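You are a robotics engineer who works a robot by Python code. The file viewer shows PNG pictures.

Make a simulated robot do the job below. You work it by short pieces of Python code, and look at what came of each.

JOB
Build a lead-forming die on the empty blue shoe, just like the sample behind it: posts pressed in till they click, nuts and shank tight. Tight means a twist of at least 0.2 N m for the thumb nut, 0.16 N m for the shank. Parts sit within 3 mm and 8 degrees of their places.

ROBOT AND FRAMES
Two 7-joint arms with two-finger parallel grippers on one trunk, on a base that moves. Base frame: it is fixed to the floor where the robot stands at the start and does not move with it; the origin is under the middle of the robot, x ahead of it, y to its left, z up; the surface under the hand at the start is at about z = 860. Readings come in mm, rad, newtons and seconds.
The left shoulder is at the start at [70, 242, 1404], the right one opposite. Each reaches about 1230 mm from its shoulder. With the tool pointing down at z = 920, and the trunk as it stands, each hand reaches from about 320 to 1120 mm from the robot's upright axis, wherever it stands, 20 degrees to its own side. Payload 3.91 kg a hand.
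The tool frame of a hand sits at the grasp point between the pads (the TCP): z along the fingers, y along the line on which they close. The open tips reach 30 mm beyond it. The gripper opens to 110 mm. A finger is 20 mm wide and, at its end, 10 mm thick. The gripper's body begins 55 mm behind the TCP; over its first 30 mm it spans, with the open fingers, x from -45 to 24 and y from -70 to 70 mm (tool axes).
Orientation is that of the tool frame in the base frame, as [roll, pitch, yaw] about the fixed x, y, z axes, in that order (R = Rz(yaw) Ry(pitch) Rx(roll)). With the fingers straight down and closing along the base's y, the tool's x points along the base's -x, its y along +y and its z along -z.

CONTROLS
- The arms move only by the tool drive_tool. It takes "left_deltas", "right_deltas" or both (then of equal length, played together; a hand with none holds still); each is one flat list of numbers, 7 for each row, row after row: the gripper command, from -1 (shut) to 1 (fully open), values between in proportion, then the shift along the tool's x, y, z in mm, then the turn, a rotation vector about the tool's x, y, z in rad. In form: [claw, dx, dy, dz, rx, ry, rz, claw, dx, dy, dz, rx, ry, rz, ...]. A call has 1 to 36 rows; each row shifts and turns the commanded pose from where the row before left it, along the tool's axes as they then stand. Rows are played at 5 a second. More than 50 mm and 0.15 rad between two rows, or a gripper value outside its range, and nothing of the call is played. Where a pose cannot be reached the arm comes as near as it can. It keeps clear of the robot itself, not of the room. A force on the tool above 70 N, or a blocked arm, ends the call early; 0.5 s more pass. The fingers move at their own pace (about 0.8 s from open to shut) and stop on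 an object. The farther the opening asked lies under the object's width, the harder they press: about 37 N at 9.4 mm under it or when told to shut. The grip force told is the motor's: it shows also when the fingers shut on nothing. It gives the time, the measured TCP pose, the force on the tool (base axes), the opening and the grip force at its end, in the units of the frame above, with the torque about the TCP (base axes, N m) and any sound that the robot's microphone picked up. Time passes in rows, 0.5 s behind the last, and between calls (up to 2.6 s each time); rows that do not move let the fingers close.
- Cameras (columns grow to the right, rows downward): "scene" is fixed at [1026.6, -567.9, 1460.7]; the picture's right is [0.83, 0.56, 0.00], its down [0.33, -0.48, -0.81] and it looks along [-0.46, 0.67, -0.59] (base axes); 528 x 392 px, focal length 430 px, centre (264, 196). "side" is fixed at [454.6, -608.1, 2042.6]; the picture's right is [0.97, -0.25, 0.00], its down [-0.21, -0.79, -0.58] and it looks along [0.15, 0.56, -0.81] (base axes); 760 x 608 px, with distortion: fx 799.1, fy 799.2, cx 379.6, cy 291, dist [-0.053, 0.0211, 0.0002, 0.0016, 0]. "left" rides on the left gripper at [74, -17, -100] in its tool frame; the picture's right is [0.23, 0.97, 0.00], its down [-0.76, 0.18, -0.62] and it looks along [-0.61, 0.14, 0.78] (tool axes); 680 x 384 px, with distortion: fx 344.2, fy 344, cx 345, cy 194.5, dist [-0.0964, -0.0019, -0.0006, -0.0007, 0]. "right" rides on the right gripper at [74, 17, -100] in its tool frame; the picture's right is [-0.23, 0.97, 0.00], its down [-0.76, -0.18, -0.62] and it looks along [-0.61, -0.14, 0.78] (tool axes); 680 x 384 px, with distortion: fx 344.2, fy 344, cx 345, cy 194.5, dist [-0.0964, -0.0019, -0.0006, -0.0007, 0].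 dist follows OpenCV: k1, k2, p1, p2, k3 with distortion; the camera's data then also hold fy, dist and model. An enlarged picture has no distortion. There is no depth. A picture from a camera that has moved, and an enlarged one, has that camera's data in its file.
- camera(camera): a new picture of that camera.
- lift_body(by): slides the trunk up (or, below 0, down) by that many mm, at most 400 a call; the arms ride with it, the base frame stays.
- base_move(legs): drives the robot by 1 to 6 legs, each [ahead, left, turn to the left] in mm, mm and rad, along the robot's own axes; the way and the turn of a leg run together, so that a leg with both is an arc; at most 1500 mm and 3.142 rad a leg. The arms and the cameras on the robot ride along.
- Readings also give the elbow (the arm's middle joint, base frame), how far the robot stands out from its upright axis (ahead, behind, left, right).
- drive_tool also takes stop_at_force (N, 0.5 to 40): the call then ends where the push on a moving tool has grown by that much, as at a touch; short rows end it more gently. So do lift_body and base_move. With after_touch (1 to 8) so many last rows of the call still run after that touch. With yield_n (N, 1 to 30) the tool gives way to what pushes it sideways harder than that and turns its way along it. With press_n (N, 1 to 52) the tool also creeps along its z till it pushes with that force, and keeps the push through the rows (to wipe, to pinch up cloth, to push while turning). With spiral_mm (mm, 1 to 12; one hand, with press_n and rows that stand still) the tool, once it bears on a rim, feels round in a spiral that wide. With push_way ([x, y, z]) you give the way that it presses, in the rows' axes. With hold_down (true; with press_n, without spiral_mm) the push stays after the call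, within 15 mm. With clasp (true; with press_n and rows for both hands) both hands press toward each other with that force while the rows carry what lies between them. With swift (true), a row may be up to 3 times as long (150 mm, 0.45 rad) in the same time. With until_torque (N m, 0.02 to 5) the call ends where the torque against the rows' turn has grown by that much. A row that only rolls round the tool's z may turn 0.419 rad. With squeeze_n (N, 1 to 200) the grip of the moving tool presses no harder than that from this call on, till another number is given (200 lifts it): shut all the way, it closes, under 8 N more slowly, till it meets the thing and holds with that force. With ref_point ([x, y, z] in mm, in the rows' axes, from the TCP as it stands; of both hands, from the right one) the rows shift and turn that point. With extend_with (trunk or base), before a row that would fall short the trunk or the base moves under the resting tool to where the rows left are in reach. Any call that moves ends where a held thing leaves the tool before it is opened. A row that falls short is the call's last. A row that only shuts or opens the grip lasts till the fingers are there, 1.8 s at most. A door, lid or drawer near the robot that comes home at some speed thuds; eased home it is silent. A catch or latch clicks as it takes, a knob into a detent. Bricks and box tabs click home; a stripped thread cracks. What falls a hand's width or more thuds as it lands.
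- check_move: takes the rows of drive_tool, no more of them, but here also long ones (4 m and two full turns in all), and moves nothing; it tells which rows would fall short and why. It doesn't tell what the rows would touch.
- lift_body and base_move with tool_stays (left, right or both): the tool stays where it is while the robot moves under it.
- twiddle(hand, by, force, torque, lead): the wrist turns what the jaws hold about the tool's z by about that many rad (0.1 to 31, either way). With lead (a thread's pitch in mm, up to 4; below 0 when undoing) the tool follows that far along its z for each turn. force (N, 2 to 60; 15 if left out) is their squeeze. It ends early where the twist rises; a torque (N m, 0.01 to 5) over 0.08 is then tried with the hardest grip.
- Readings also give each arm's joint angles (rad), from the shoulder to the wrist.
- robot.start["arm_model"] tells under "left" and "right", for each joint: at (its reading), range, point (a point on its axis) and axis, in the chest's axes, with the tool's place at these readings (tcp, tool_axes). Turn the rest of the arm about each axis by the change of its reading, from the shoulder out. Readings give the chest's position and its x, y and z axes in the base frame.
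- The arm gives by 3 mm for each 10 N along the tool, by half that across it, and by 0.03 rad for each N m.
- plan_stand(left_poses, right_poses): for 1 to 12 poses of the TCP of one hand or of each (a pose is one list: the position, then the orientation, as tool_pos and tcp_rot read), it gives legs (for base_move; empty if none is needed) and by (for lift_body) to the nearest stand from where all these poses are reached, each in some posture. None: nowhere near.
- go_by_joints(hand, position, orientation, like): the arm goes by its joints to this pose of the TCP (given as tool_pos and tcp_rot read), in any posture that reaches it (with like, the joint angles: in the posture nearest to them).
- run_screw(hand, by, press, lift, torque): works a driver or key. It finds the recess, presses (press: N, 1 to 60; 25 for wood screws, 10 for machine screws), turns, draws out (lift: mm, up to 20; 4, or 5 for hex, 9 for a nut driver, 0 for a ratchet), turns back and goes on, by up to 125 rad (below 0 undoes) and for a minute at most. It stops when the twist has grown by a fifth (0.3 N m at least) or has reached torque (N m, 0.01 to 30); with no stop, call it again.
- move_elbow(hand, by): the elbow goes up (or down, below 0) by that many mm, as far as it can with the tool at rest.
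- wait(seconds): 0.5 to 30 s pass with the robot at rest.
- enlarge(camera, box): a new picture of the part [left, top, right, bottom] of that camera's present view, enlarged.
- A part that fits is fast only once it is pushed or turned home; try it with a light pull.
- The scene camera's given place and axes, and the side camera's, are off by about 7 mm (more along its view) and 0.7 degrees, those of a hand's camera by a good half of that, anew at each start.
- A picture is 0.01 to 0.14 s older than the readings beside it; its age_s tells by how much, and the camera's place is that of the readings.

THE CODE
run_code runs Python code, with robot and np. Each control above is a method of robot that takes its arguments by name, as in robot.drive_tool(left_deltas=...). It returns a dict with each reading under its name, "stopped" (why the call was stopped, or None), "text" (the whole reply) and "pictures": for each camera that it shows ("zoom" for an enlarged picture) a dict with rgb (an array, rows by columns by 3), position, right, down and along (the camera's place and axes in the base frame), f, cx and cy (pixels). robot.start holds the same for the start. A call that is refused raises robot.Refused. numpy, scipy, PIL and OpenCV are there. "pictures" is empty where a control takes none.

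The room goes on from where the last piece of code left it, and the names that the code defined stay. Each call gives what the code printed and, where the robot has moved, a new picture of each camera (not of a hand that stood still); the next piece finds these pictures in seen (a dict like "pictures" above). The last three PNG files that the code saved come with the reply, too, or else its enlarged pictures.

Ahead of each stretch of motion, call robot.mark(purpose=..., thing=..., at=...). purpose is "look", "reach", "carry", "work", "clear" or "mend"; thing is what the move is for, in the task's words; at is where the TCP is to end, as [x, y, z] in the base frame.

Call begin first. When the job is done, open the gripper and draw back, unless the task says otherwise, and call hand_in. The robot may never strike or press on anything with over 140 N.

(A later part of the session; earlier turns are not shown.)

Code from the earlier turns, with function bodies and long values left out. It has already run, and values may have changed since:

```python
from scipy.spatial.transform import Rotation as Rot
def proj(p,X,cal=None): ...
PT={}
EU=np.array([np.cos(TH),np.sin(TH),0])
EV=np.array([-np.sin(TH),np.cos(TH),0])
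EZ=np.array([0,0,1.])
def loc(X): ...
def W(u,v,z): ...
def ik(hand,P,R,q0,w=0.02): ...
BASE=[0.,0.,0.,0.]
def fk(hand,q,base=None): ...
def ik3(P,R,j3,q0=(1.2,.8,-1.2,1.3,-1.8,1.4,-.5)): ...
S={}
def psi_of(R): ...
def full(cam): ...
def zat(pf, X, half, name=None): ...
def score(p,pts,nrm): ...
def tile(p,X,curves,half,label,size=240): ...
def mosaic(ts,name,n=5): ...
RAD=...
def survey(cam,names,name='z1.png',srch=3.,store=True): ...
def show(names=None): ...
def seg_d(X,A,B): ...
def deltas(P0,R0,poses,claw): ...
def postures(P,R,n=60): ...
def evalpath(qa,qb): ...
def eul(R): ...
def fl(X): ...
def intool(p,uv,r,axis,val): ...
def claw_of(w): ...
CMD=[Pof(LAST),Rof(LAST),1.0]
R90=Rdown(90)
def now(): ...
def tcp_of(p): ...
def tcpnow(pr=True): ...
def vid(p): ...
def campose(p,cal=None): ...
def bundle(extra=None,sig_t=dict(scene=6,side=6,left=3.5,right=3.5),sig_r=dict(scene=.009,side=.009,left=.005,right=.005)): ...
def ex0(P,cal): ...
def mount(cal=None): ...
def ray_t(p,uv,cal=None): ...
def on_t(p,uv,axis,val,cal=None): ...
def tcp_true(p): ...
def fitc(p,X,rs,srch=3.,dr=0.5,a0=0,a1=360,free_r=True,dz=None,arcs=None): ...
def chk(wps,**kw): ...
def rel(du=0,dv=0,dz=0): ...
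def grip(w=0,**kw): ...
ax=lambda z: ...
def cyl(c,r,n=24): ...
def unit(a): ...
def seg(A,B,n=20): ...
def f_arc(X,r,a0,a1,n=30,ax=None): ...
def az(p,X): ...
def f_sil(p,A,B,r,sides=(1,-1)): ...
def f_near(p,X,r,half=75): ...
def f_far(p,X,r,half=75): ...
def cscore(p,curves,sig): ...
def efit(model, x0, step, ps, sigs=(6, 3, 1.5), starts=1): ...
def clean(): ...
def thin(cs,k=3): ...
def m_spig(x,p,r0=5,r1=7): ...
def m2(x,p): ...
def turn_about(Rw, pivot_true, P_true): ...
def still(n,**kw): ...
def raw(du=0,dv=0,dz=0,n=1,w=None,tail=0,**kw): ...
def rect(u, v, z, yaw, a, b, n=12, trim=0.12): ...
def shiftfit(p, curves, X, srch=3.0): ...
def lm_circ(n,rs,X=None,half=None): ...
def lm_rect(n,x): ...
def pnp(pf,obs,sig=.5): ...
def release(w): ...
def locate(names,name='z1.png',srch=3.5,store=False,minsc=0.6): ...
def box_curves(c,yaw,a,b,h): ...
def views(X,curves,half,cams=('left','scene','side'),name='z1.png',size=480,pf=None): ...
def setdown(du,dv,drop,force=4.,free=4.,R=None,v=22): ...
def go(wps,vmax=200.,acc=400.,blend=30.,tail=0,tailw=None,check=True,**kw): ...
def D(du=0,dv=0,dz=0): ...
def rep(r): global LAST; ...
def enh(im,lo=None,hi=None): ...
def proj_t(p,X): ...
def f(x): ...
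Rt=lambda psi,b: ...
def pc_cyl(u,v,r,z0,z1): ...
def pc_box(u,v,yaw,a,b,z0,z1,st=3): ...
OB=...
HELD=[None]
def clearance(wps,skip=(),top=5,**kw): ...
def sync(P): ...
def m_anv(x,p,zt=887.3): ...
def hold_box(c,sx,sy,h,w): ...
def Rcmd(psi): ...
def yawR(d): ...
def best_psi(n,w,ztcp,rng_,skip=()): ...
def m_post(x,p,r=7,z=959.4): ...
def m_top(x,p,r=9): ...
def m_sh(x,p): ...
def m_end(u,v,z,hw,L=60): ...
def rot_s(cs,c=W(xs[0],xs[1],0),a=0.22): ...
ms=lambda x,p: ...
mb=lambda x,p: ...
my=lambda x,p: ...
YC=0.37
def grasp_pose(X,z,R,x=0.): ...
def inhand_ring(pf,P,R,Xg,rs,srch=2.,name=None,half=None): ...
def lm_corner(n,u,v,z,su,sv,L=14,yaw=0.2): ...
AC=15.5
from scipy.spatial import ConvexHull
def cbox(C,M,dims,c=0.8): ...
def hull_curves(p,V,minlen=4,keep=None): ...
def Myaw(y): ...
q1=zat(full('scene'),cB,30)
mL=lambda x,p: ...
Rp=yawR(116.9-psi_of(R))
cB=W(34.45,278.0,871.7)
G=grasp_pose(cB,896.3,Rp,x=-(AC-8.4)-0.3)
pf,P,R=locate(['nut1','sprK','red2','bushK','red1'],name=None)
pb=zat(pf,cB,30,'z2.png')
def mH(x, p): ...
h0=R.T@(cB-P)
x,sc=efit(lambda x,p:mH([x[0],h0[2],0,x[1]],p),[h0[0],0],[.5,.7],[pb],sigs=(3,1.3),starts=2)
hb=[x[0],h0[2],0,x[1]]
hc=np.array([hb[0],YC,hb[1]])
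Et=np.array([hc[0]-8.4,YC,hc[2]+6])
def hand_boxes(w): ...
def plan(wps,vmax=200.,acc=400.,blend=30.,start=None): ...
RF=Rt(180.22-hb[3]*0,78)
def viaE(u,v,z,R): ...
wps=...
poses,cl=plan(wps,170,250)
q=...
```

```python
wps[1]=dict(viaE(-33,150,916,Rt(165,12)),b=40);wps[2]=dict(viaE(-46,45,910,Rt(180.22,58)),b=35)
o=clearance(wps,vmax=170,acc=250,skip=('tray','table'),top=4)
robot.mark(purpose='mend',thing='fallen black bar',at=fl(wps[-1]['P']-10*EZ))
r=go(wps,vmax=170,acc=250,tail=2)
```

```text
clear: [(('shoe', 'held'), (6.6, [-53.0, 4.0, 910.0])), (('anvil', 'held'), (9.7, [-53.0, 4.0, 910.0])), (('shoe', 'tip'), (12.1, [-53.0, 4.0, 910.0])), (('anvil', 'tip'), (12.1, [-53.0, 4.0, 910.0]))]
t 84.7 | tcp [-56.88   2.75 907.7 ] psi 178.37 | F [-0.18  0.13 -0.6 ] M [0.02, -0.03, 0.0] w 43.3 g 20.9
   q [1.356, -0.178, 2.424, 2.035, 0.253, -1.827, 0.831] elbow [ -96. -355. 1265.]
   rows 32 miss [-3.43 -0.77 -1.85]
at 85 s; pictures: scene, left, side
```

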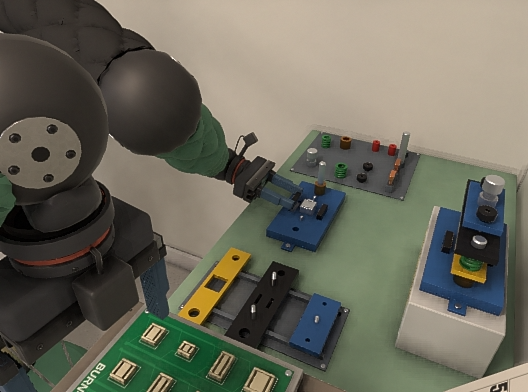

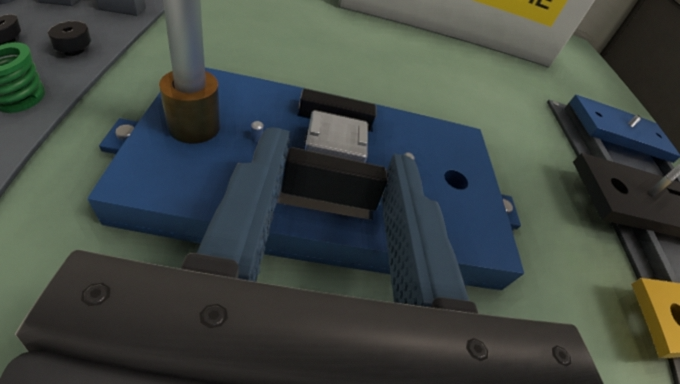

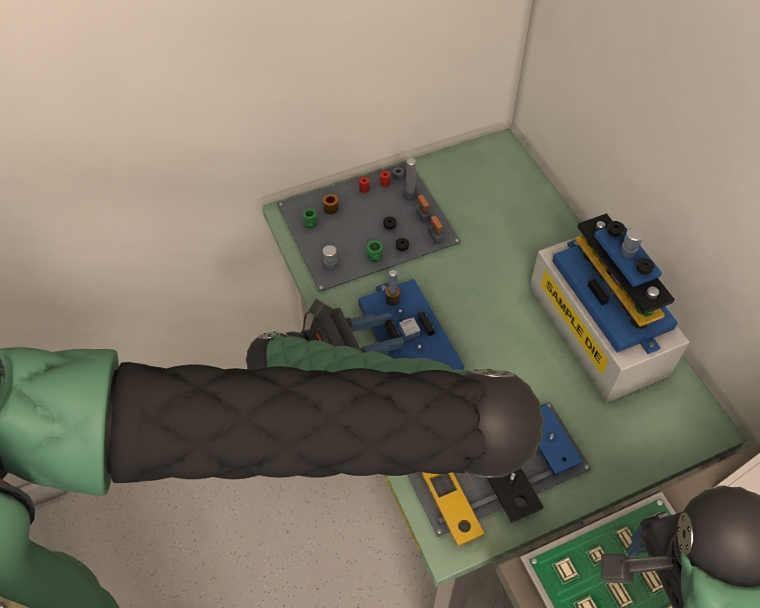

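```python
lm_circ('bushNs',[13.0],W(-.6,75.4,907.5),half=80)
pf,P,R=locate(['holeK','pinN','c1','c2','c4','bN','tN'],name='z2.png',srch=4);sync(P)
pb=zat(pf,P+R@hc,30)
x,sc=efit(lambda x,p:mH([x[0],hb[1],0,x[1]],p),[hb[0],hb[3]],[.5,.7],[pb],sigs=(3,1.3),starts=2);print(hb,x,sc)
def barV(x): return cbox(P+R@np.array([x[0],YC,x[1]]),R@Rot.from_rotvec([0,np.radians(x[2]),np.radians(x[3])]).as_matrix(),[16.8,44,12])
Mb=R@Rot.from_rotvec([0,0,np.radians(hb[3])]).as_matrix()
print('E',loc(P+R@Et),'long axis',[Mb[:,1]@e for e in (EU,EV,EZ)],np.degrees([Mb[:,1]@EU,Mb[:,1]@EZ]),'tilt',np.degrees(np.arccos(-R[2,2])))
ps=views(P+R@hc-4*EZ,lambda p:thin(hull_curves(p,barV(hb)),2)+rect(*S['slotA'],12,0),30,size=480,pf=pf)
```

```text
holeK res [-0.06 -0.04];  pinN res [0.09 0.06];  c1 res [-0.16  0.26];  c2 res [-0.08 -0.19];  c4 res [-0.45  0.07];  bN res [ 0.12 -0.08];  tN res [-0.05  0.04];
true tcp [-55.54   2.87 908.76] psi 177.80 lean [56.11  0.36] off cmd [-2.09 -0.65 -0.8 ]
[np.float64(-7.140780302497622), np.float64(24.546993082075897), 0, np.float64(0.4000674357668808)] [-7.26  0.24] 1.3526654233351199
E [-28.77   2.81 887.34] long axis [np.float64(0.003151940080480721), np.float64(-0.9997975458869652), np.float64(-0.01568059085543881)] [ 0.18 -0.9 ] tilt 78.30845443171951
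at 85 s; pictures: z2.png, z1.png
```

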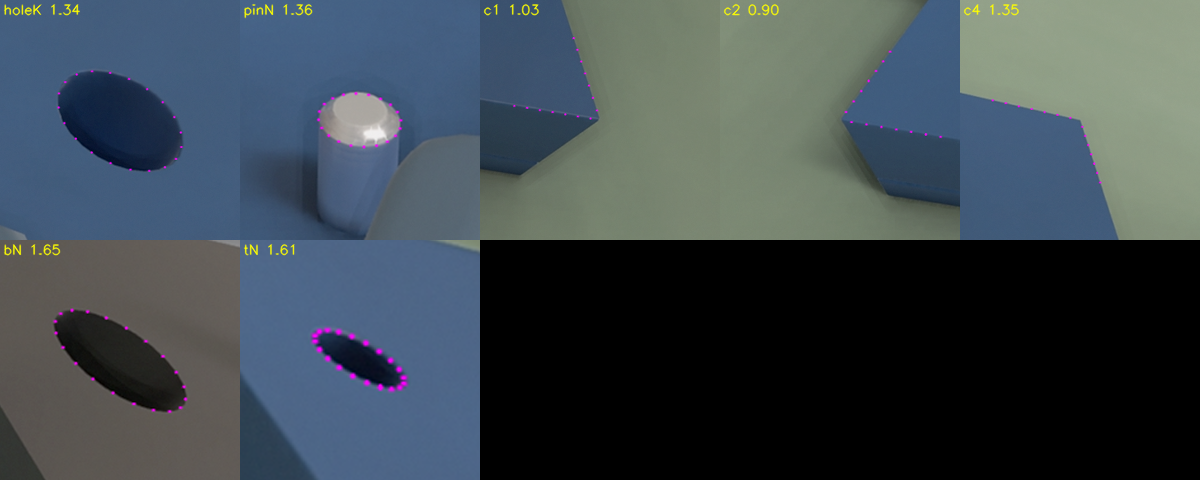

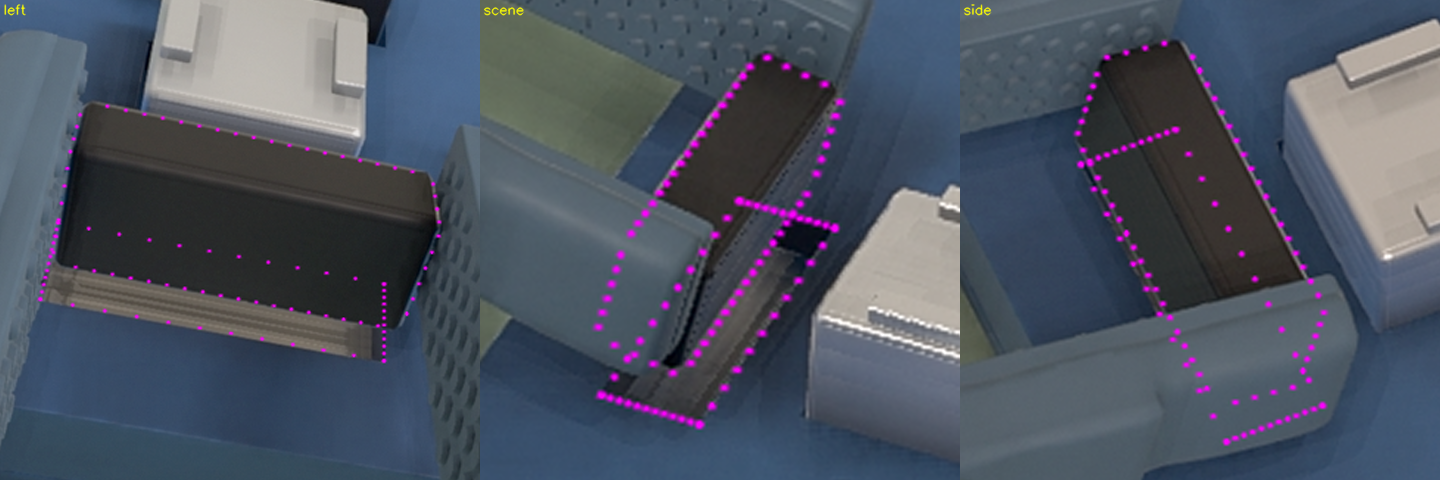

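```python
Rc=Rot.from_rotvec(np.radians(-0.5)*EU).as_matrix()
print((Rc@Mb[:,1])@EZ)
r=setdown(1.95,0.45,10.5,force=3.5,free=3,R=Rc@CMD[1],v=14)
pf,P,R=locate(['holeK','pinN','c1','c2','c4','bN','tN'],name=None);sync(P);print('E',loc(P+R@Et))
ps=views(P+R@hc-4*EZ,lambda p:rect(*S['slotA'],6,0),30,size=480,pf=pf)
```

```text
-0.006955225011217306
t 86.4 | tcp [-55.05   3.5  897.2 ] psi 180.38 | F [-1.   -1.37  0.  ] M [-0.02, 0.0, -0.02] w 43.3 g 20.7
   q [1.309, -0.204, 2.391, 2.005, 0.298, -1.806, 0.876] elbow [-102. -365. 1244.]
   >> ["stopped in row 4 (left hand): the force on the tool changed by as much as was asked; the commanded pose now lies on the row's line, as far along as the tool got"]
   rows 4 miss [-1.47  0.18 -1.06]
tN weak;   holeK res [-0.09 -0.01];  pinN res [0.04 0.03];  c1 res [-0.08  0.1 ];  c2 res [ 0.02 -0.19];  c4 res [1.11 0.3 ];  bN res [-0.01 -0.01];
true tcp [-53.28   3.92 898.16] psi 180.17 lean [56.08  0.23] off cmd [ 0.31  0.61 -0.09]
E [-26.56   3.67 876.7 ]
at 86 s; pictures: scene, left, side, z1.png
```

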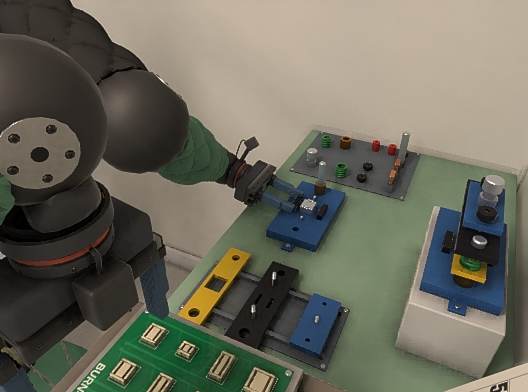

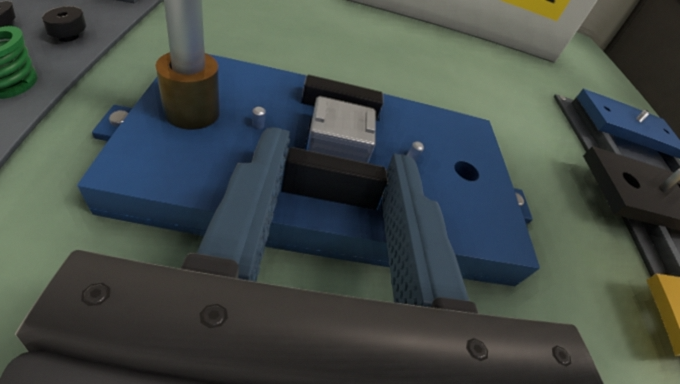

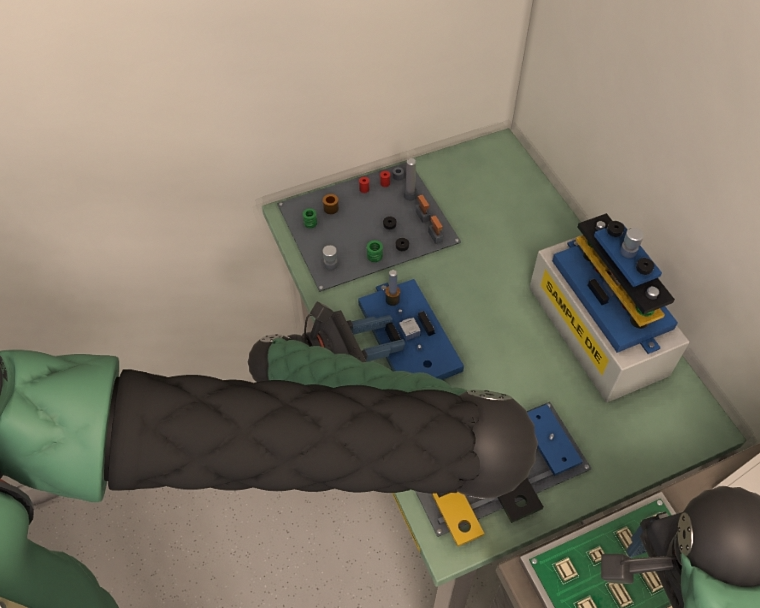

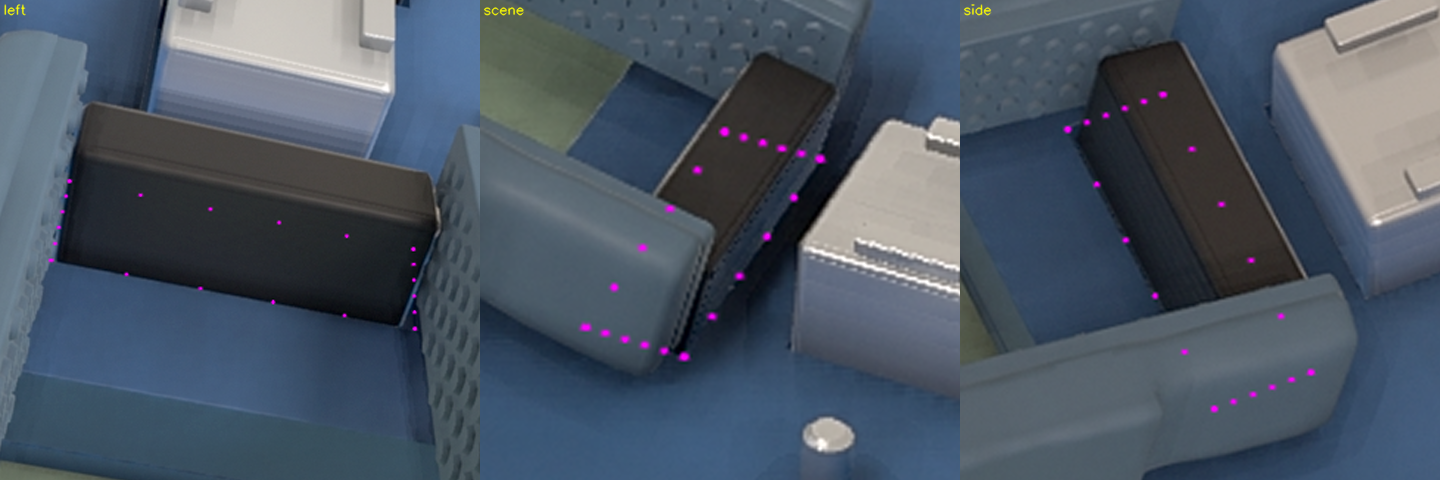

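```python
robot.mark(purpose='clear',thing='fallen black bar',at=fl(rel(-15,0,50)))
r=release(53);HELD[0]=None
pf,P,R=locate(['holeK','pinN','c1','c2','bN'],name=None);sync(P)
ps=views(W(-32.4,3.3,886),lambda p:thin(hull_curves(p,cbox(W(-32.4,3.3,884.6),Myaw(.2),[12,44,16.8])),3),30,size=480,pf=pf)
```

```text
t 86.9 | tcp [-54.32   2.99 897.8 ] psi 180.44 | F [-0.41 -0.75 -1.4 ] M [0.02, 0.0, 0.0] w 53.1 g 0.0
   q [1.311, -0.204, 2.389, 2.007, 0.297, -1.806, 0.878] elbow [-103. -365. 1245.]
  holeK res [-0.07 -0.03];  pinN res [0.04 0.05];  c1 res [-0.03  0.06];  c2 res [ 0.02 -0.13];  bN res [0.02 0.  ];
true tcp [-52.58   4.59 899.08] psi 180.07 lean [56.06  0.25] off cmd [0.7  0.67 0.92]
at 87 s; pictures: scene, left, side, z1.png
```

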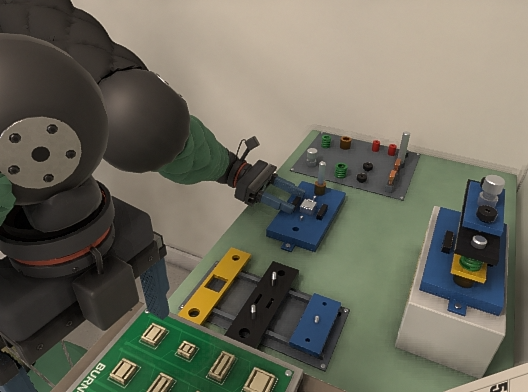

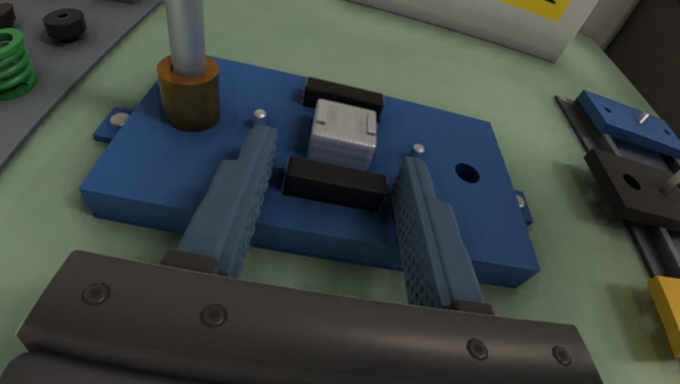

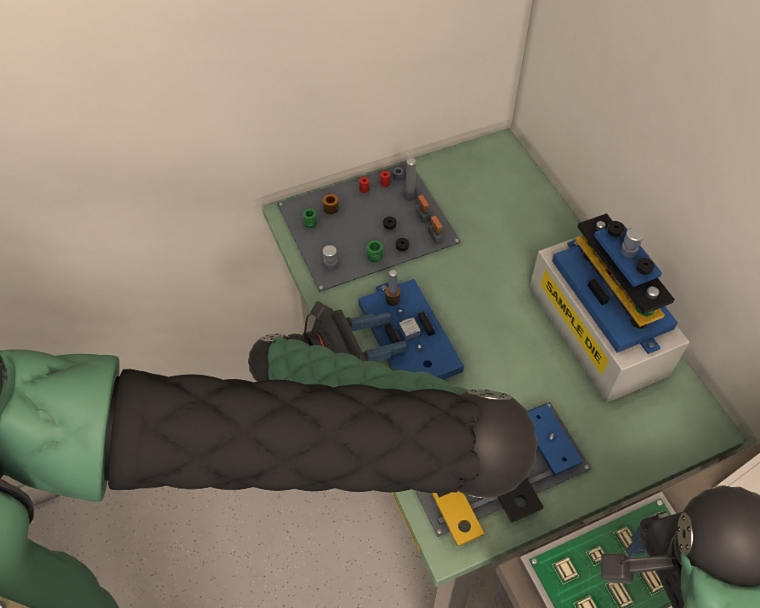

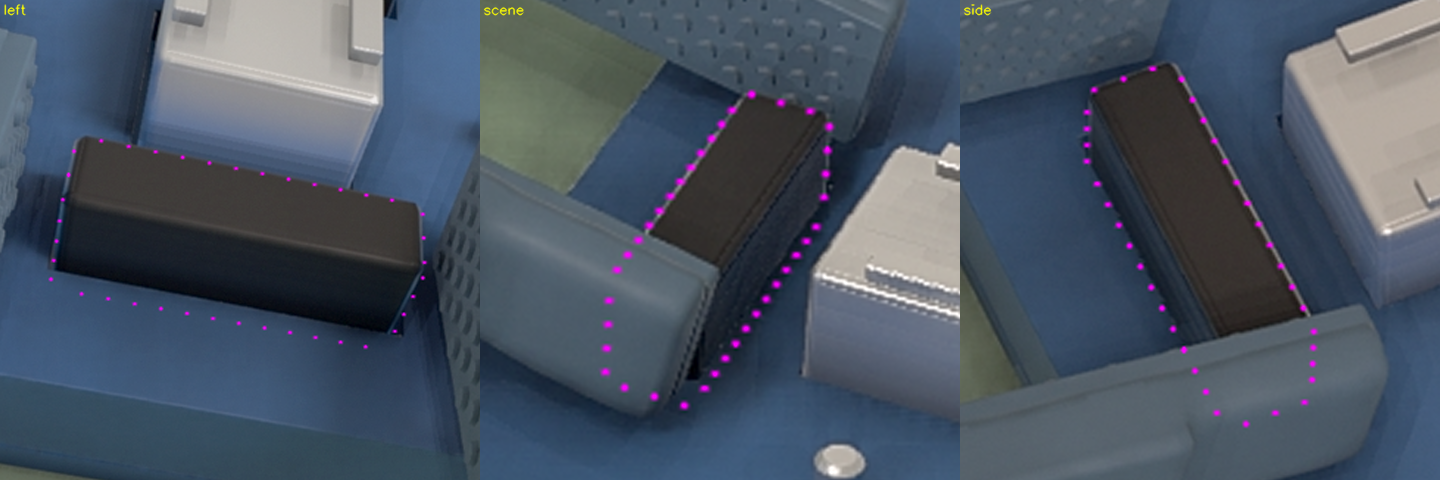

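```python
OB['barA']=pc_box(-32.4,3.3,0,12,44,881,893.2)
def fixR(Rdes):
    # commanded orientation for a wanted true one
    return Rdes
G=grasp_pose(PT['red1'],905,R90)
wps=[dict(P=rel(-10,0,42),b=25,v=110),dict(P=W(-62,120,975),R=Rt(165,25),b=50),dict(P=G+D(-12,-60,75),R=R90,w=32,b=45),dict(P=G+D(0,0,38),b=20),dict(P=G,v=80)]
o=clearance(wps,vmax=225,skip=('shoe','barA','table'),top=7);assert o[0][1][0]>3
robot.mark(purpose='reach',thing='first red stop',at=fl(G))
r=go(wps,vmax=225,tail=1)
pf,P,R=locate(['red1','red2','bushK','sprN'],name='z1.png');sync(P);print(R.T@(PT['red1']-P))
```

```text
clear: [(('red1', 'tip'), (5.6, [62.0, 356.0, 917.0])), (('red2', 'tip'), (8.3, [62.0, 357.0, 905.0])), (('tray', 'tip'), (9.0, [62.0, 357.0, 905.0])), (('red2', 'finger'), (11.5, [62.0, 357.0, 905.0])), (('red1', 'finger'), (12.4, [62.0, 357.0, 905.0])), (('anvil', 'tip'), (13.6, [-54.0, 5.0, 904.0])), (('wall', 'wrist'), (16.4, [62.0, 357.0, 912.0]))]
t 93.4 | tcp [ 61.76 353.73 904.5 ] psi 90.08 | F [ 0.13  0.18 -0.3 ] M [-0.01, -0.02, 0.0] w 32.2 g 0.1
   q [0.986, 0.246, 1.447, 1.15, -0.937, -1.562, 0.347] elbow [-148. -105. 1126.]
   rows 28 miss [-0.17 -2.82 -0.5 ]
  red1 res [-0.   -0.02];  red2 res [0.01 0.01];  bushK res [-0.03 -0.01];  sprN res [0.01 0.01];
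true tcp [ 62.44 354.15 905.7 ] psi 90.08 lean [0.1  0.01] off cmd [ 0.51 -2.41  0.7 ]
[-2.41  0.9  13.72]
at 93 s; pictures: scene, left, side, z1.png
```

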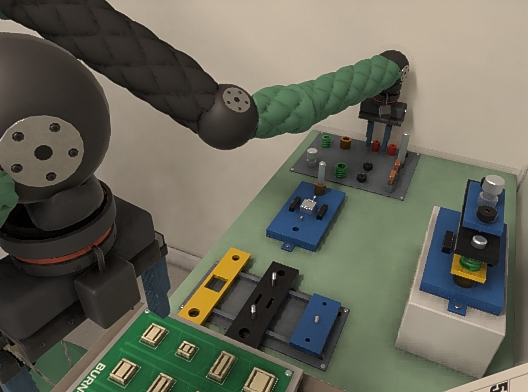

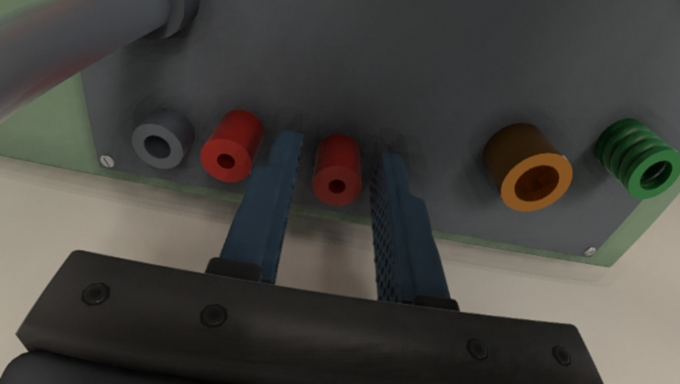

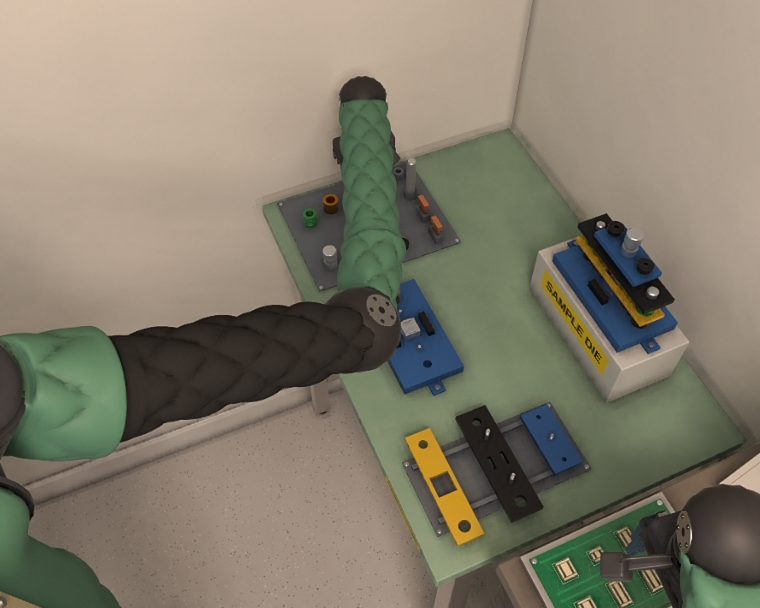

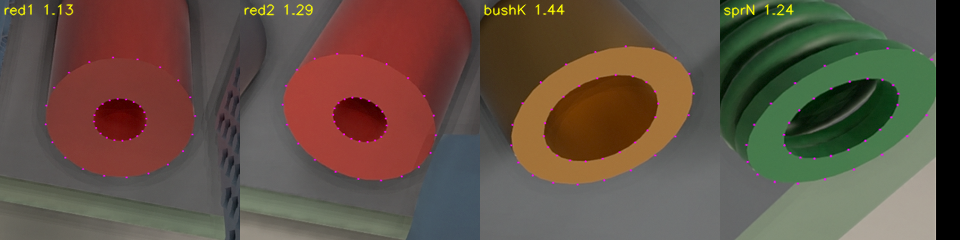

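```python
r=grip(0,squeeze_n=20)
pf,P,R=locate(['red2','bushK','sprN'],name=None);sync(P)
held,X=inhand_ring(pf,P,R,PT['red1'],RAD['red1'],name='z1.png')
hold_box(held,20,20,26,19.5);OB.pop('red1')
PINN=W(-0.5,43.35,891.4)
tgt=PINN+(26+7)*EZ-CMD[1]@held
wps=[dict(P=rel(0,-3,50),v=110,b=28),dict(P=W(52,100,960),b=40),dict(P=W(40,40,958),b=22),dict(P=tgt+D(0,0,14),b=12,v=90),dict(P=tgt,v=50)]
o=clearance(wps,vmax=180,acc=300,skip=('tray','table'),top=6)
chk(wps,vmax=180,acc=300)
def simq(wps,**kw):
    poses,cl=plan(wps,**kw);q=np.array(LAST['left_joint angles'])
    for i,(Pp,Rr) in enumerate(poses):
        if i%4==3 or i==len(poses)-1:
            q,e=ik('left',Pp,Rr,q);print(i,q,round(e,2),loc(fk('left',q)[2][3]).round())
simq(wps,vmax=180,acc=300)
```

```text
t 94.6 | tcp [ 61.53 354.98 904.2 ] psi 90.08 | F [0.61 0.01 1.2 ] M [-0.04, -0.01, -0.03] w 18.5 g 17.2
   q [0.993, 0.246, 1.459, 1.15, -0.946, -1.553, 0.34] elbow [-144. -108. 1132.]
  red2 res [-0.  0.];  bushK res [-0.01  0.01];  sprN res [ 0.02 -0.01];
true tcp [ 61.87 354.72 905.59] psi 90.05 lean [0.23 0.08] off cmd [-0.57  0.57 -0.1 ]
ring [ 61.7  356.63 891.98] in tool [-1.89  0.22 13.62] sc 1.07
clear: [(('pinN', 'held'), (7.0, [-0.0, 41.0, 938.0])), (('bushN', 'held'), (9.1, [-0.0, 41.0, 938.0])), (('postN', 'finger'), (12.6, [43.0, 59.0, 958.0])), (('bushN', 'tip'), (12.7, [-0.0, 41.0, 938.0])), (('red2', 'tip'), (14.6, [62.0, 354.0, 921.0])), (('postN', 'held'), (15.1, [-0.0, 41.0, 938.0]))]
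check: every row is in reach
3 [ 1.03  0.18  1.42  1.26 -0.99 -1.63  0.33] 0.0 [-129. -139. 1139.]
7 [ 1.02 -0.06  1.4   1.51 -1.01 -1.66  0.33] 0.0 [-135. -268. 1125.]
11 [ 1.01 -0.28  1.37  1.69 -1.04 -1.65  0.37] 0.0 [-166. -385. 1126.]
15 [ 0.96 -0.36  1.39  1.81 -1.01 -1.65  0.33] 0.0 [-191. -421. 1113.]
16 [ 0.96 -0.36  1.39  1.8  -1.   -1.64  0.33] 0.0 [-192. -421. 1111.]
at 95 s; pictures: scene, left, side, z1.png
```

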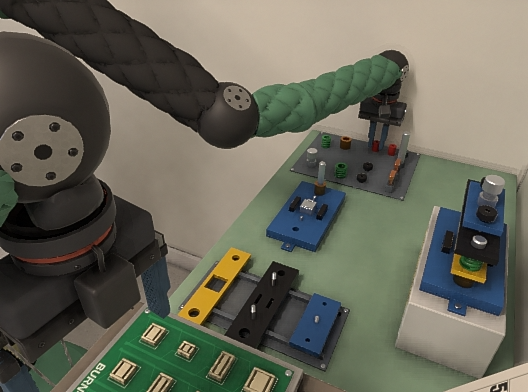

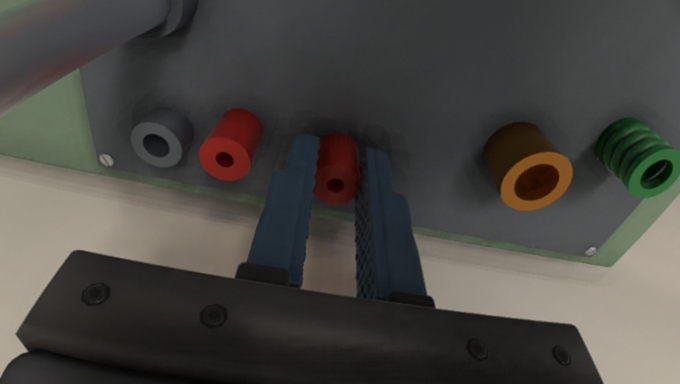

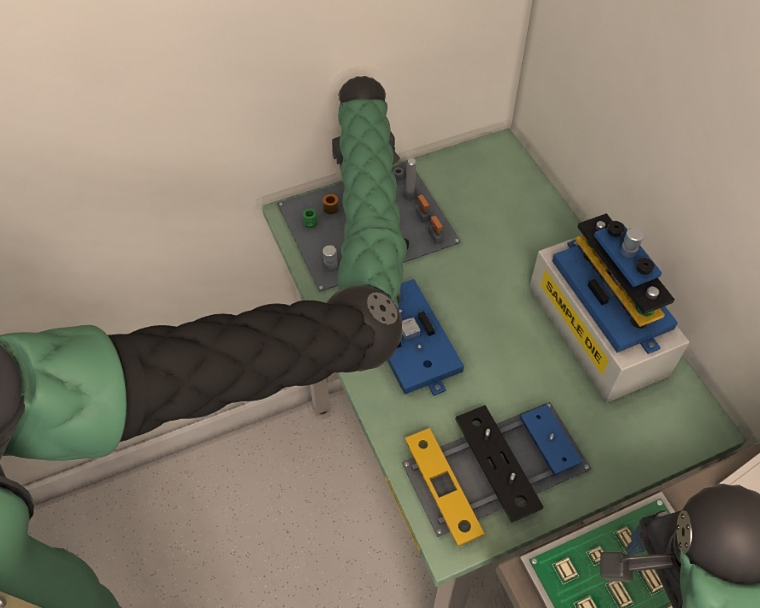

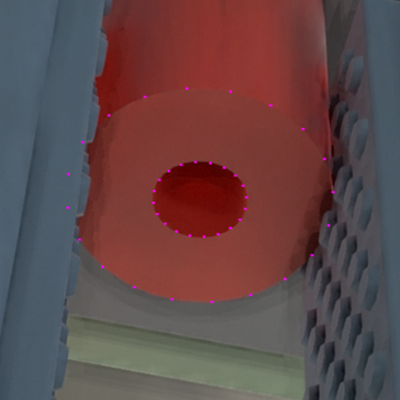

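```python
robot.mark(purpose='carry',thing='first red stop',at=fl(tgt-17*EZ))
r=go(wps,vmax=180,acc=300,tail=2)
lm_rect('barA',[-32.3,3.5,892.6,0.2,11,43]);lm_rect('anvilT',[-.55,2.9,896.6,0.3,27.2,29.2])
pf,P,R=locate(['c2','c3','barA','barB','anvilT','pinK','nut2','sprK'],name='z2.png');sync(P)
held,X=inhand_ring(pf,P,R,P+R@held,RAD['red1'])
B=P+R@(held+[0,0,26]);print('bottom',loc(B),'pin',loc(PINN))
ps=views(PINN+10*EZ,lambda p:thin([f_arc(X,10,0,354,60),f_near(p,B,10,85),f_near(p,PINN-10*EZ,3,85)]+f_sil(p,PINN-1*EZ,PINN-10*EZ,3)),25,size=480,pf=pf)
```

```text
t 99.3 | tcp [ -2.15  41.63 936.1 ] psi 90.08 | F [ 0.5  -0.07 -0.6 ] M [0.01, 0.03, 0.0] w 18.5 g 17.1
   q [0.953, -0.351, 1.398, 1.826, -0.986, -1.648, 0.311] elbow [-195. -424. 1113.]
   rows 19 miss [-1.87  0.17 -1.92]
c2 weak; pinK out; nut2 out; sprK out;   c3 res [ 0.15 -0.13];  barA res [ 0.35 -0.67];  barB res [0.01 0.43];  anvilT res [-0.42  0.09];
true tcp [ -0.67  41.9  937.53] psi 90.14 lean [0.04 0.15] off cmd [-0.39  0.44 -0.49]
ring [ -0.87  43.8  923.92] in tool [-1.87  0.21 13.62] sc 0.92
bottom [ -0.85  43.87 897.92] pin [ -0.5   43.35 891.4 ]
at 99 s; pictures: scene, left, side, z2.png, z1.png
```

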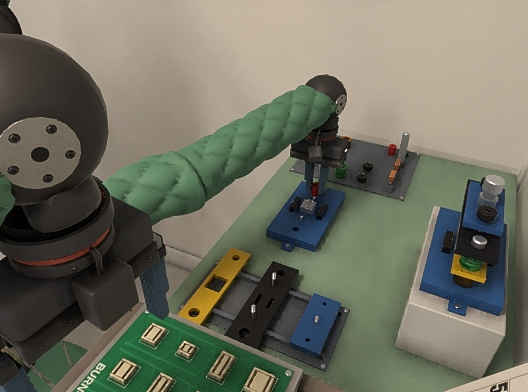

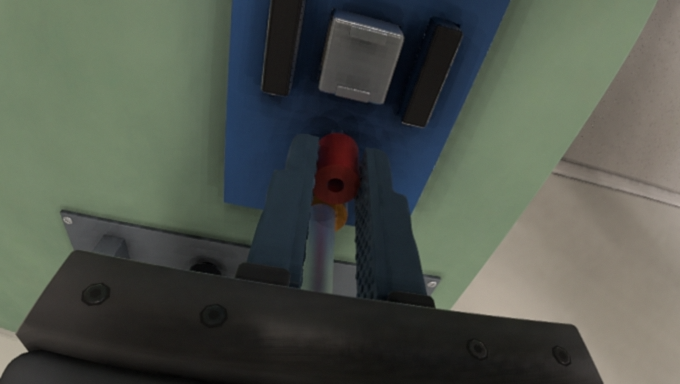

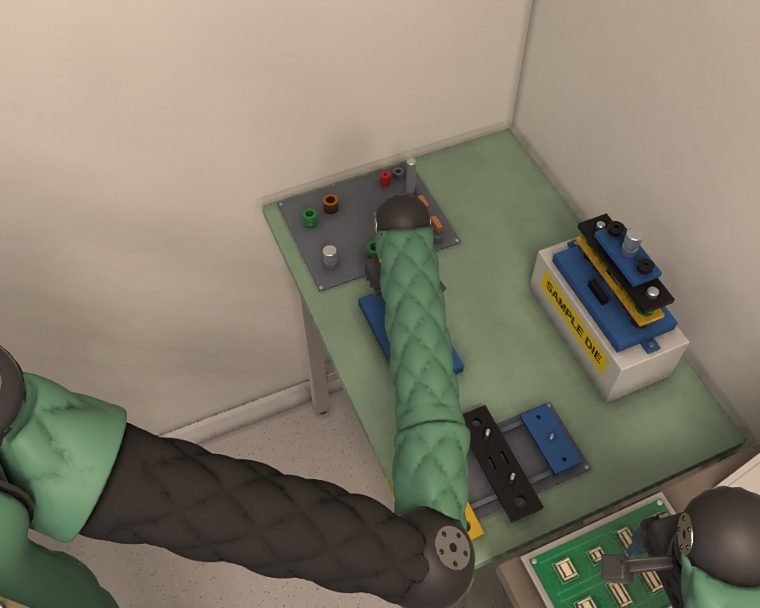

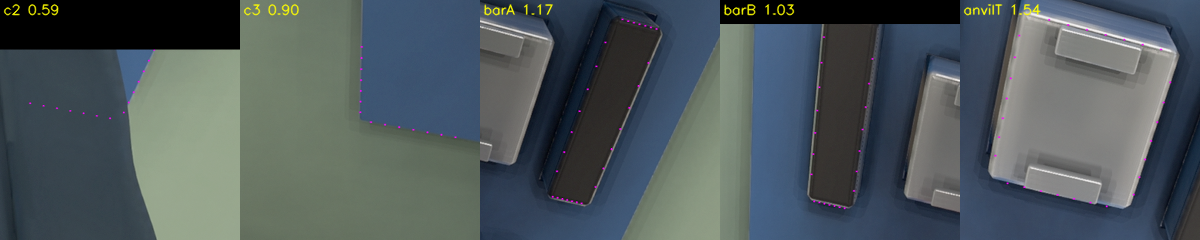

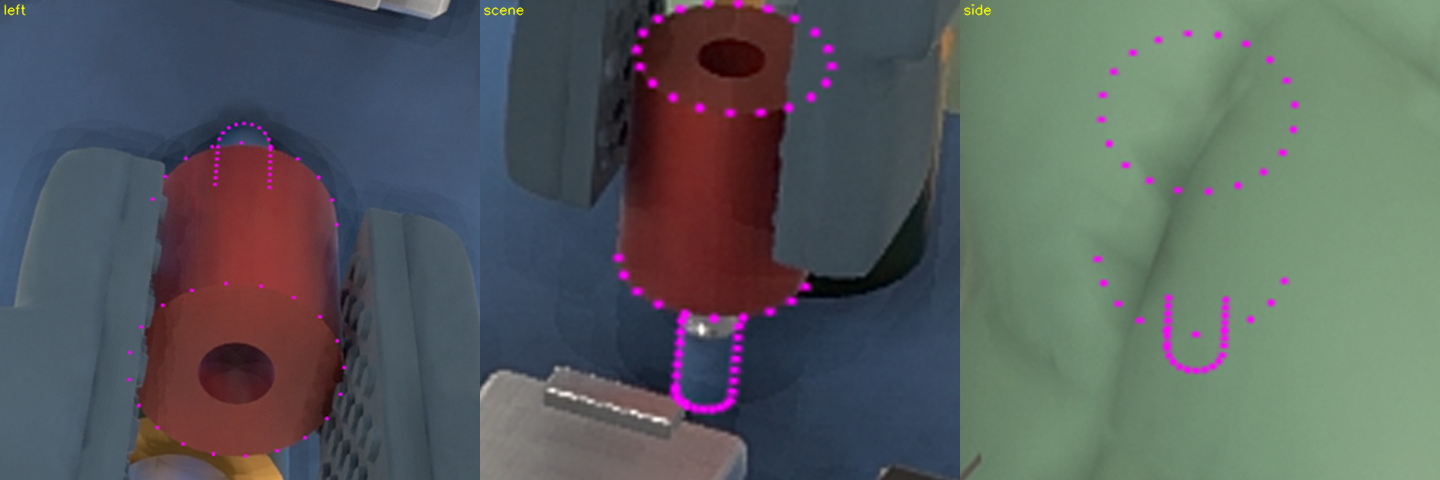

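```python
d=loc(PINN)-loc(B)
r=setdown(d[0],d[1],18.5,force=4,free=3,v=18)
pf,P,R=locate(['c2','c3','barA','barB','anvilT'],name=None);sync(P);B=P+R@(held+[0,0,26]);print('bottom',loc(B))
ps=views(PINN+3*EZ,lambda p:thin([f_near(p,PINN-10*EZ,10,85),f_arc(PINN+16*EZ,10,0,354,60)]),25,size=480,pf=pf,cams=('left','scene'))
```

```text
t 100.9 | tcp [ -1.31  41.91 920.7 ] psi 90.08 | F [-0.1  -0.69  0.7 ] M [0.03, 0.03, 0.0] w 18.2 g 18.0
   q [0.939, -0.353, 1.407, 1.808, -0.972, -1.63, 0.323] elbow [-198. -423. 1103.]
   >> ["stopped in row 5 (left hand): the force on the tool changed by as much as was asked; the commanded pose now lies on the row's line, as far along as the tool got"]
   rows 5 miss [-0.99  0.53 -0.  ]
  c2 res [  0.31 -12.76];  c3 res [0.61 0.22];  barA res [0.29 0.09];  barB res [-0.04 -0.04];  anvilT res [-0.44  0.74];
true tcp [ -0.17  41.31 921.97] psi 89.85 lean [-0.14  0.18] off cmd [ 0.14 -0.07  1.27]
bottom [ -0.48  43.31 882.36]
at 101 s; pictures: scene, left, side, z1.png
```

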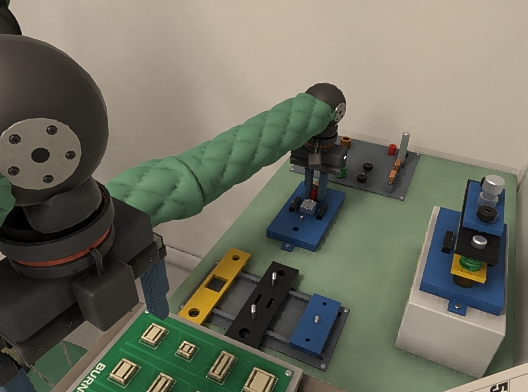

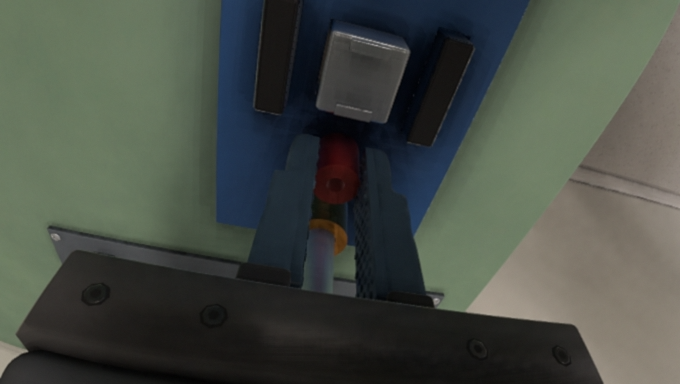

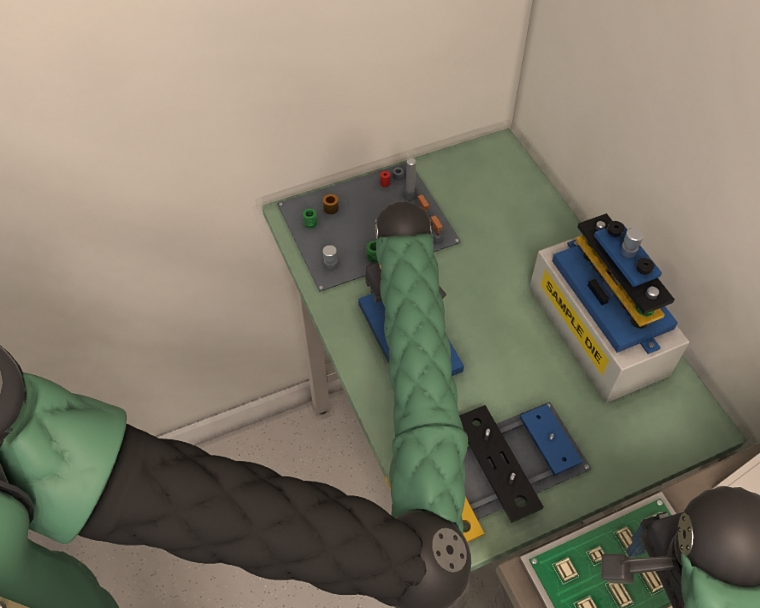

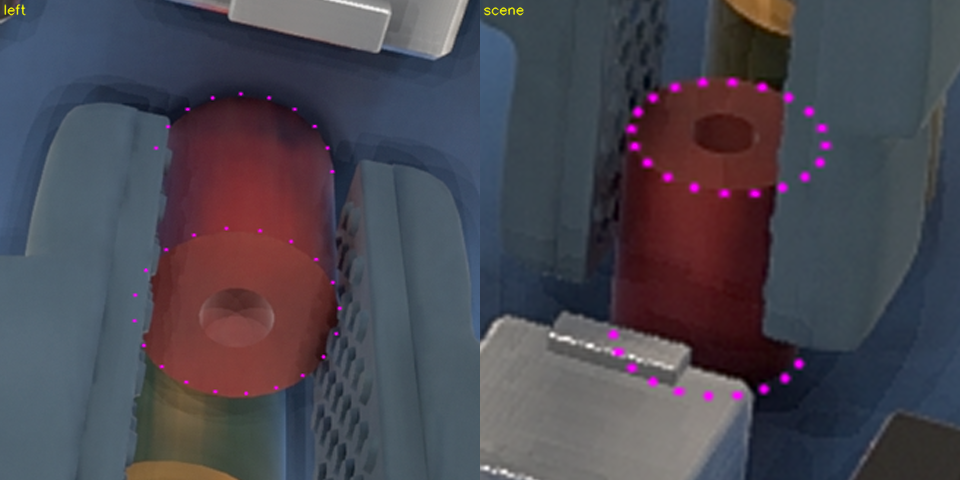

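```python
HELD[0]=None;OB['redN']=pc_cyl(-.5,43.35,10,881,907.5)
qa,e=ik('left',W(5,41,1025),R90,np.array(LAST['left_joint angles']));print(qa,e)
def pathinfo(qa,qb,pr=False):
    A=fk('left',qa)[0];B=fk('left',qb)[0];o=[]
    for s_ in np.linspace(0,1,9):
        T,R,pts=fk('left',qa+(qb-qa)*s_);o.append(np.r_[loc(T),seg_d(T,A,B),np.degrees(np.arccos(np.clip(-R[2,2],-1,1))),loc(pts[3]),loc(pts[5])])
    o=np.array(o)
    if pr: print(o.round())
    return 'dev %.0f tilt %.0f zmin %.0f vmax %.0f elbow zmin %.0f'%(o[:,3].max(),o[:,4].max(),o[:,2].min(),o[:,[1,6,9]].max(),o[:,7].min())
for uvz in [(100,280,1030),(110,310,1020)]:
    for j3 in (0.4,0.2,0.0,-0.3,-0.7):
        qb,e=ik3(W(*uvz),R90,j3,q0=(0.55,0.9,j3,1.25,0.7,-1.8,1.3));print(uvz,qb,round(e,2),loc(fk('left',qb)[2][3]).round(),pathinfo(qa,qb))
```

```text
[ 1.03 -0.35  1.33  1.87 -1.1  -1.75  0.3 ] 2.7949752232204606e-06
(100, 280, 1030) [ 0.48  0.64  0.4   1.31  0.35 -2.01  1.18] 0.0 [-327.   90. 1041.] dev 79 tilt 18 zmin 1025 vmax 280 elbow zmin 1020
(100, 280, 1030) [ 0.41  0.81  0.2   1.31  0.65 -1.91  1.36] 0.0 [-364.  157. 1079.] dev 119 tilt 25 zmin 1025 vmax 280 elbow zmin 1024
(100, 280, 1030) [ 0.38  0.96  0.    1.31  0.9  -1.8   1.49] 0.0 [-388.  210. 1131.] dev 171 tilt 32 zmin 1025 vmax 280 elbow zmin 1036
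(100, 280, 1030) [ 0.44  1.14 -0.3   1.31  1.15 -1.63  1.59] 0.0 [-400.  255. 1206.] dev 263 tilt 41 zmin 1025 vmax 280 elbow zmin 1060
(100, 280, 1030) [ 0.64  1.27 -0.7   1.31  1.35 -1.48  1.64] 0.0 [-397.  278. 1276.] dev 398 tilt 52 zmin 1025 vmax 280 elbow zmin 1100
(110, 310, 1020) [ 0.52  0.66  0.4   1.21  0.33 -1.95  1.13] 0.0 [-316.   97. 1056.] dev 90 tilt 18 zmin 1020 vmax 310 elbow zmin 1031
(110, 310, 1020) [ 0.45  0.81  0.2   1.21  0.61 -1.88  1.29] 0.0 [-350.  156. 1088.] dev 129 tilt 24 zmin 1020 vmax 310 elbow zmin 1034
(110, 310, 1020) [ 0.43  0.95  0.    1.21  0.85 -1.78  1.41] 0.0 [-373.  203. 1132.] dev 179 tilt 30 zmin 1020 vmax 310 elbow zmin 1043
(110, 310, 1020) [ 0.48  1.11 -0.3   1.21  1.11 -1.62  1.51] 0.0 [-386.  246. 1199.] dev 267 tilt 39 zmin 1020 vmax 310 elbow zmin 1065
(110, 310, 1020) [ 0.67  1.24 -0.7   1.21  1.33 -1.47  1.56] 0.0 [-386.  271. 1267.] dev 397 tilt 49 zmin 1020 vmax 310 elbow zmin 1103
at 101 s; pictures: none, as the robot has not moved
```

```python
PE=W(100,285,1035)
qb,e=ik3(PE,R90,0.03,q0=(0.4,0.9,0,1.25,0.8,-1.8,1.4));print(qb,pathinfo(qa,qb,True))
q=qb
for uvz in [(106,355,905),(100,300,960),(60,150,960),(0,-37,940),(0,-69,1010),(-69,-272,905),(120,-271,905)]:
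    T0=fk('left',q)[0]
    for s_ in (.33,.66,1): q,e=ik('left',T0+(W(*uvz)-T0)*s_,R90,q)
    print(uvz,q,round(e,2),loc(fk('left',q)[2][3]).round())
```

```text
[[   5.   41. 1025.    0.    0. -171. -422. 1144.    5.   41. 1215.]
 [  56.  121. 1071.   46.   13. -164. -338. 1103.   20.  102. 1256.]
 [  99.  179. 1119.   96.   23. -171. -251. 1070.   35.  146. 1294.]
 [ 135.  213. 1157.  137.   29. -191. -164. 1047.   53.  175. 1323.]
 [ 163.  228. 1174.  161.   31. -221.  -79. 1036.   73.  192. 1337.]
 [ 178.  233. 1165.  160.   28. -258.    3. 1038.   92.  205. 1333.]
 [ 175.  238. 1132.  131.   22. -299.   78. 1054.  107.  221. 1309.]
 [ 149.  254. 1085.   76.   12. -342.  146. 1083.  111.  246. 1271.]
 [ 100.  285. 1035.    0.    0. -384.  205. 1126.  100.  285. 1225.]]
[ 0.39  0.95  0.03  1.3   0.87 -1.82  1.46] dev 161 tilt 31 zmin 1025 vmax 285 elbow zmin 1036
(106, 355, 905) [ 0.44  0.9  -0.03  0.98  0.81 -1.59  1.28] 0.0 [-364.  184. 1112.]
(100, 300, 960) [ 0.36  0.91  0.01  1.2   0.84 -1.71  1.41] 0.0 [-387.  193. 1108.]
(60, 150, 960) [ 0.21  0.84  0.04  1.56  0.83 -1.81  1.67] 0.0 [-431.  174. 1058.]
(0, -37, 940) [ 0.14  0.69 -0.05  1.87  0.74 -1.9   1.95] 0.0 [-457.  117.  995.]
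(0, -69, 1010) [ 0.23  0.74 -0.11  1.95  0.84 -1.99  2.07] 0.0 [-422.  132. 1021.]
(-69, -272, 905) [ 0.19  0.51 -0.39  2.03  0.59 -1.95  2.29] 0.0 [-441.   25.  940.]
(120, -271, 905) [ 0.49  0.43 -0.43  1.59  0.59 -1.86  2.12] 0.0 [-306.  -35.  981.]
at 101 s; pictures: none, as the robot has not moved
```

```python
robot.mark(purpose='clear',thing='first red stop',at=fl(W(5,41,1020)))
r=release(27)
wps=[dict(P=rel(0,0,40),b=20,v=120),dict(P=W(5,41,1020))]
o=clearance(wps,skip=('redN',));assert o[0][1][0]>3
r=go(wps,vmax=200,acc=500)
robot.mark(purpose='reach',thing='second red stop',at=fl(W(106.2,355,909)))
r=rep(robot.go_by_joints(hand='left',position=fl(PE),orientation=eul(R90),like=[float(a) for a in qb]))
CMD[0]=PE.copy();CMD[1]=R90.copy()
pf,P,R=locate(['red2','bushK','postKt','nut1','sprN'],name='z1.png');sync(P)
ph=zat(pf,W(138.3,362.7,875),25,'z2.png')
```

```text
t 101.5 | tcp [  0.15  41.5  920.  ] psi 90.08 | F [ 0.18 -0.13  0.  ] M [-0.01, 0.02, 0.03] w 26.9 g 0.2
   q [0.939, -0.351, 1.407, 1.806, -0.972, -1.628, 0.323] elbow [-198. -421. 1105.]
clear: [(('barB', 'tip'), (8.8, [-0.0, 41.0, 930.0])), (('barA', 'tip'), (9.1, [-0.0, 41.0, 930.0])), (('pinN', 'tip'), (13.0, [-0.0, 41.0, 930.0])), (('anvil', 'tip'), (13.1, [-0.0, 41.0, 930.0])), (('bushN', 'tip'), (14.4, [-0.0, 41.0, 930.0]))]
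t 102.9 | tcp [   3.36   40.64 1018.4 ] psi 90.14 | F [-0.38  0.16  0.8 ] M [-0.02, 0.02, -0.01] w 26.9 g 0.0
   q [1.016, -0.351, 1.328, 1.89, -1.073, -1.749, 0.279] elbow [-178. -424. 1141.]
   rows 5 miss [-1.64 -0.36 -1.6 ]
t 109.1 | tcp [  99.32  284.05 1034.7 ] psi 89.91 | F [ 0.08 -0.11 -0.4 ] M [0.0, 0.01, 0.02] w 26.9 g 0.1
   q [0.361, 0.995, 0.002, 1.326, 0.935, -1.784, 1.497] elbow [-400.  216. 1145.]
  red2 res [-0.01  0.02];  bushK res [ 0.01 -0.02];  postKt res [0.1  0.13];  nut1 res [-0.02 -0.02];  sprN res [0.01 0.02];
true tcp [ 100.34  285.51 1035.66] psi 89.96 lean [ 0.05 -0.23] off cmd [0.34 0.51 0.66]
at 109 s; pictures: scene, left, side, z1.png, z2.png
```

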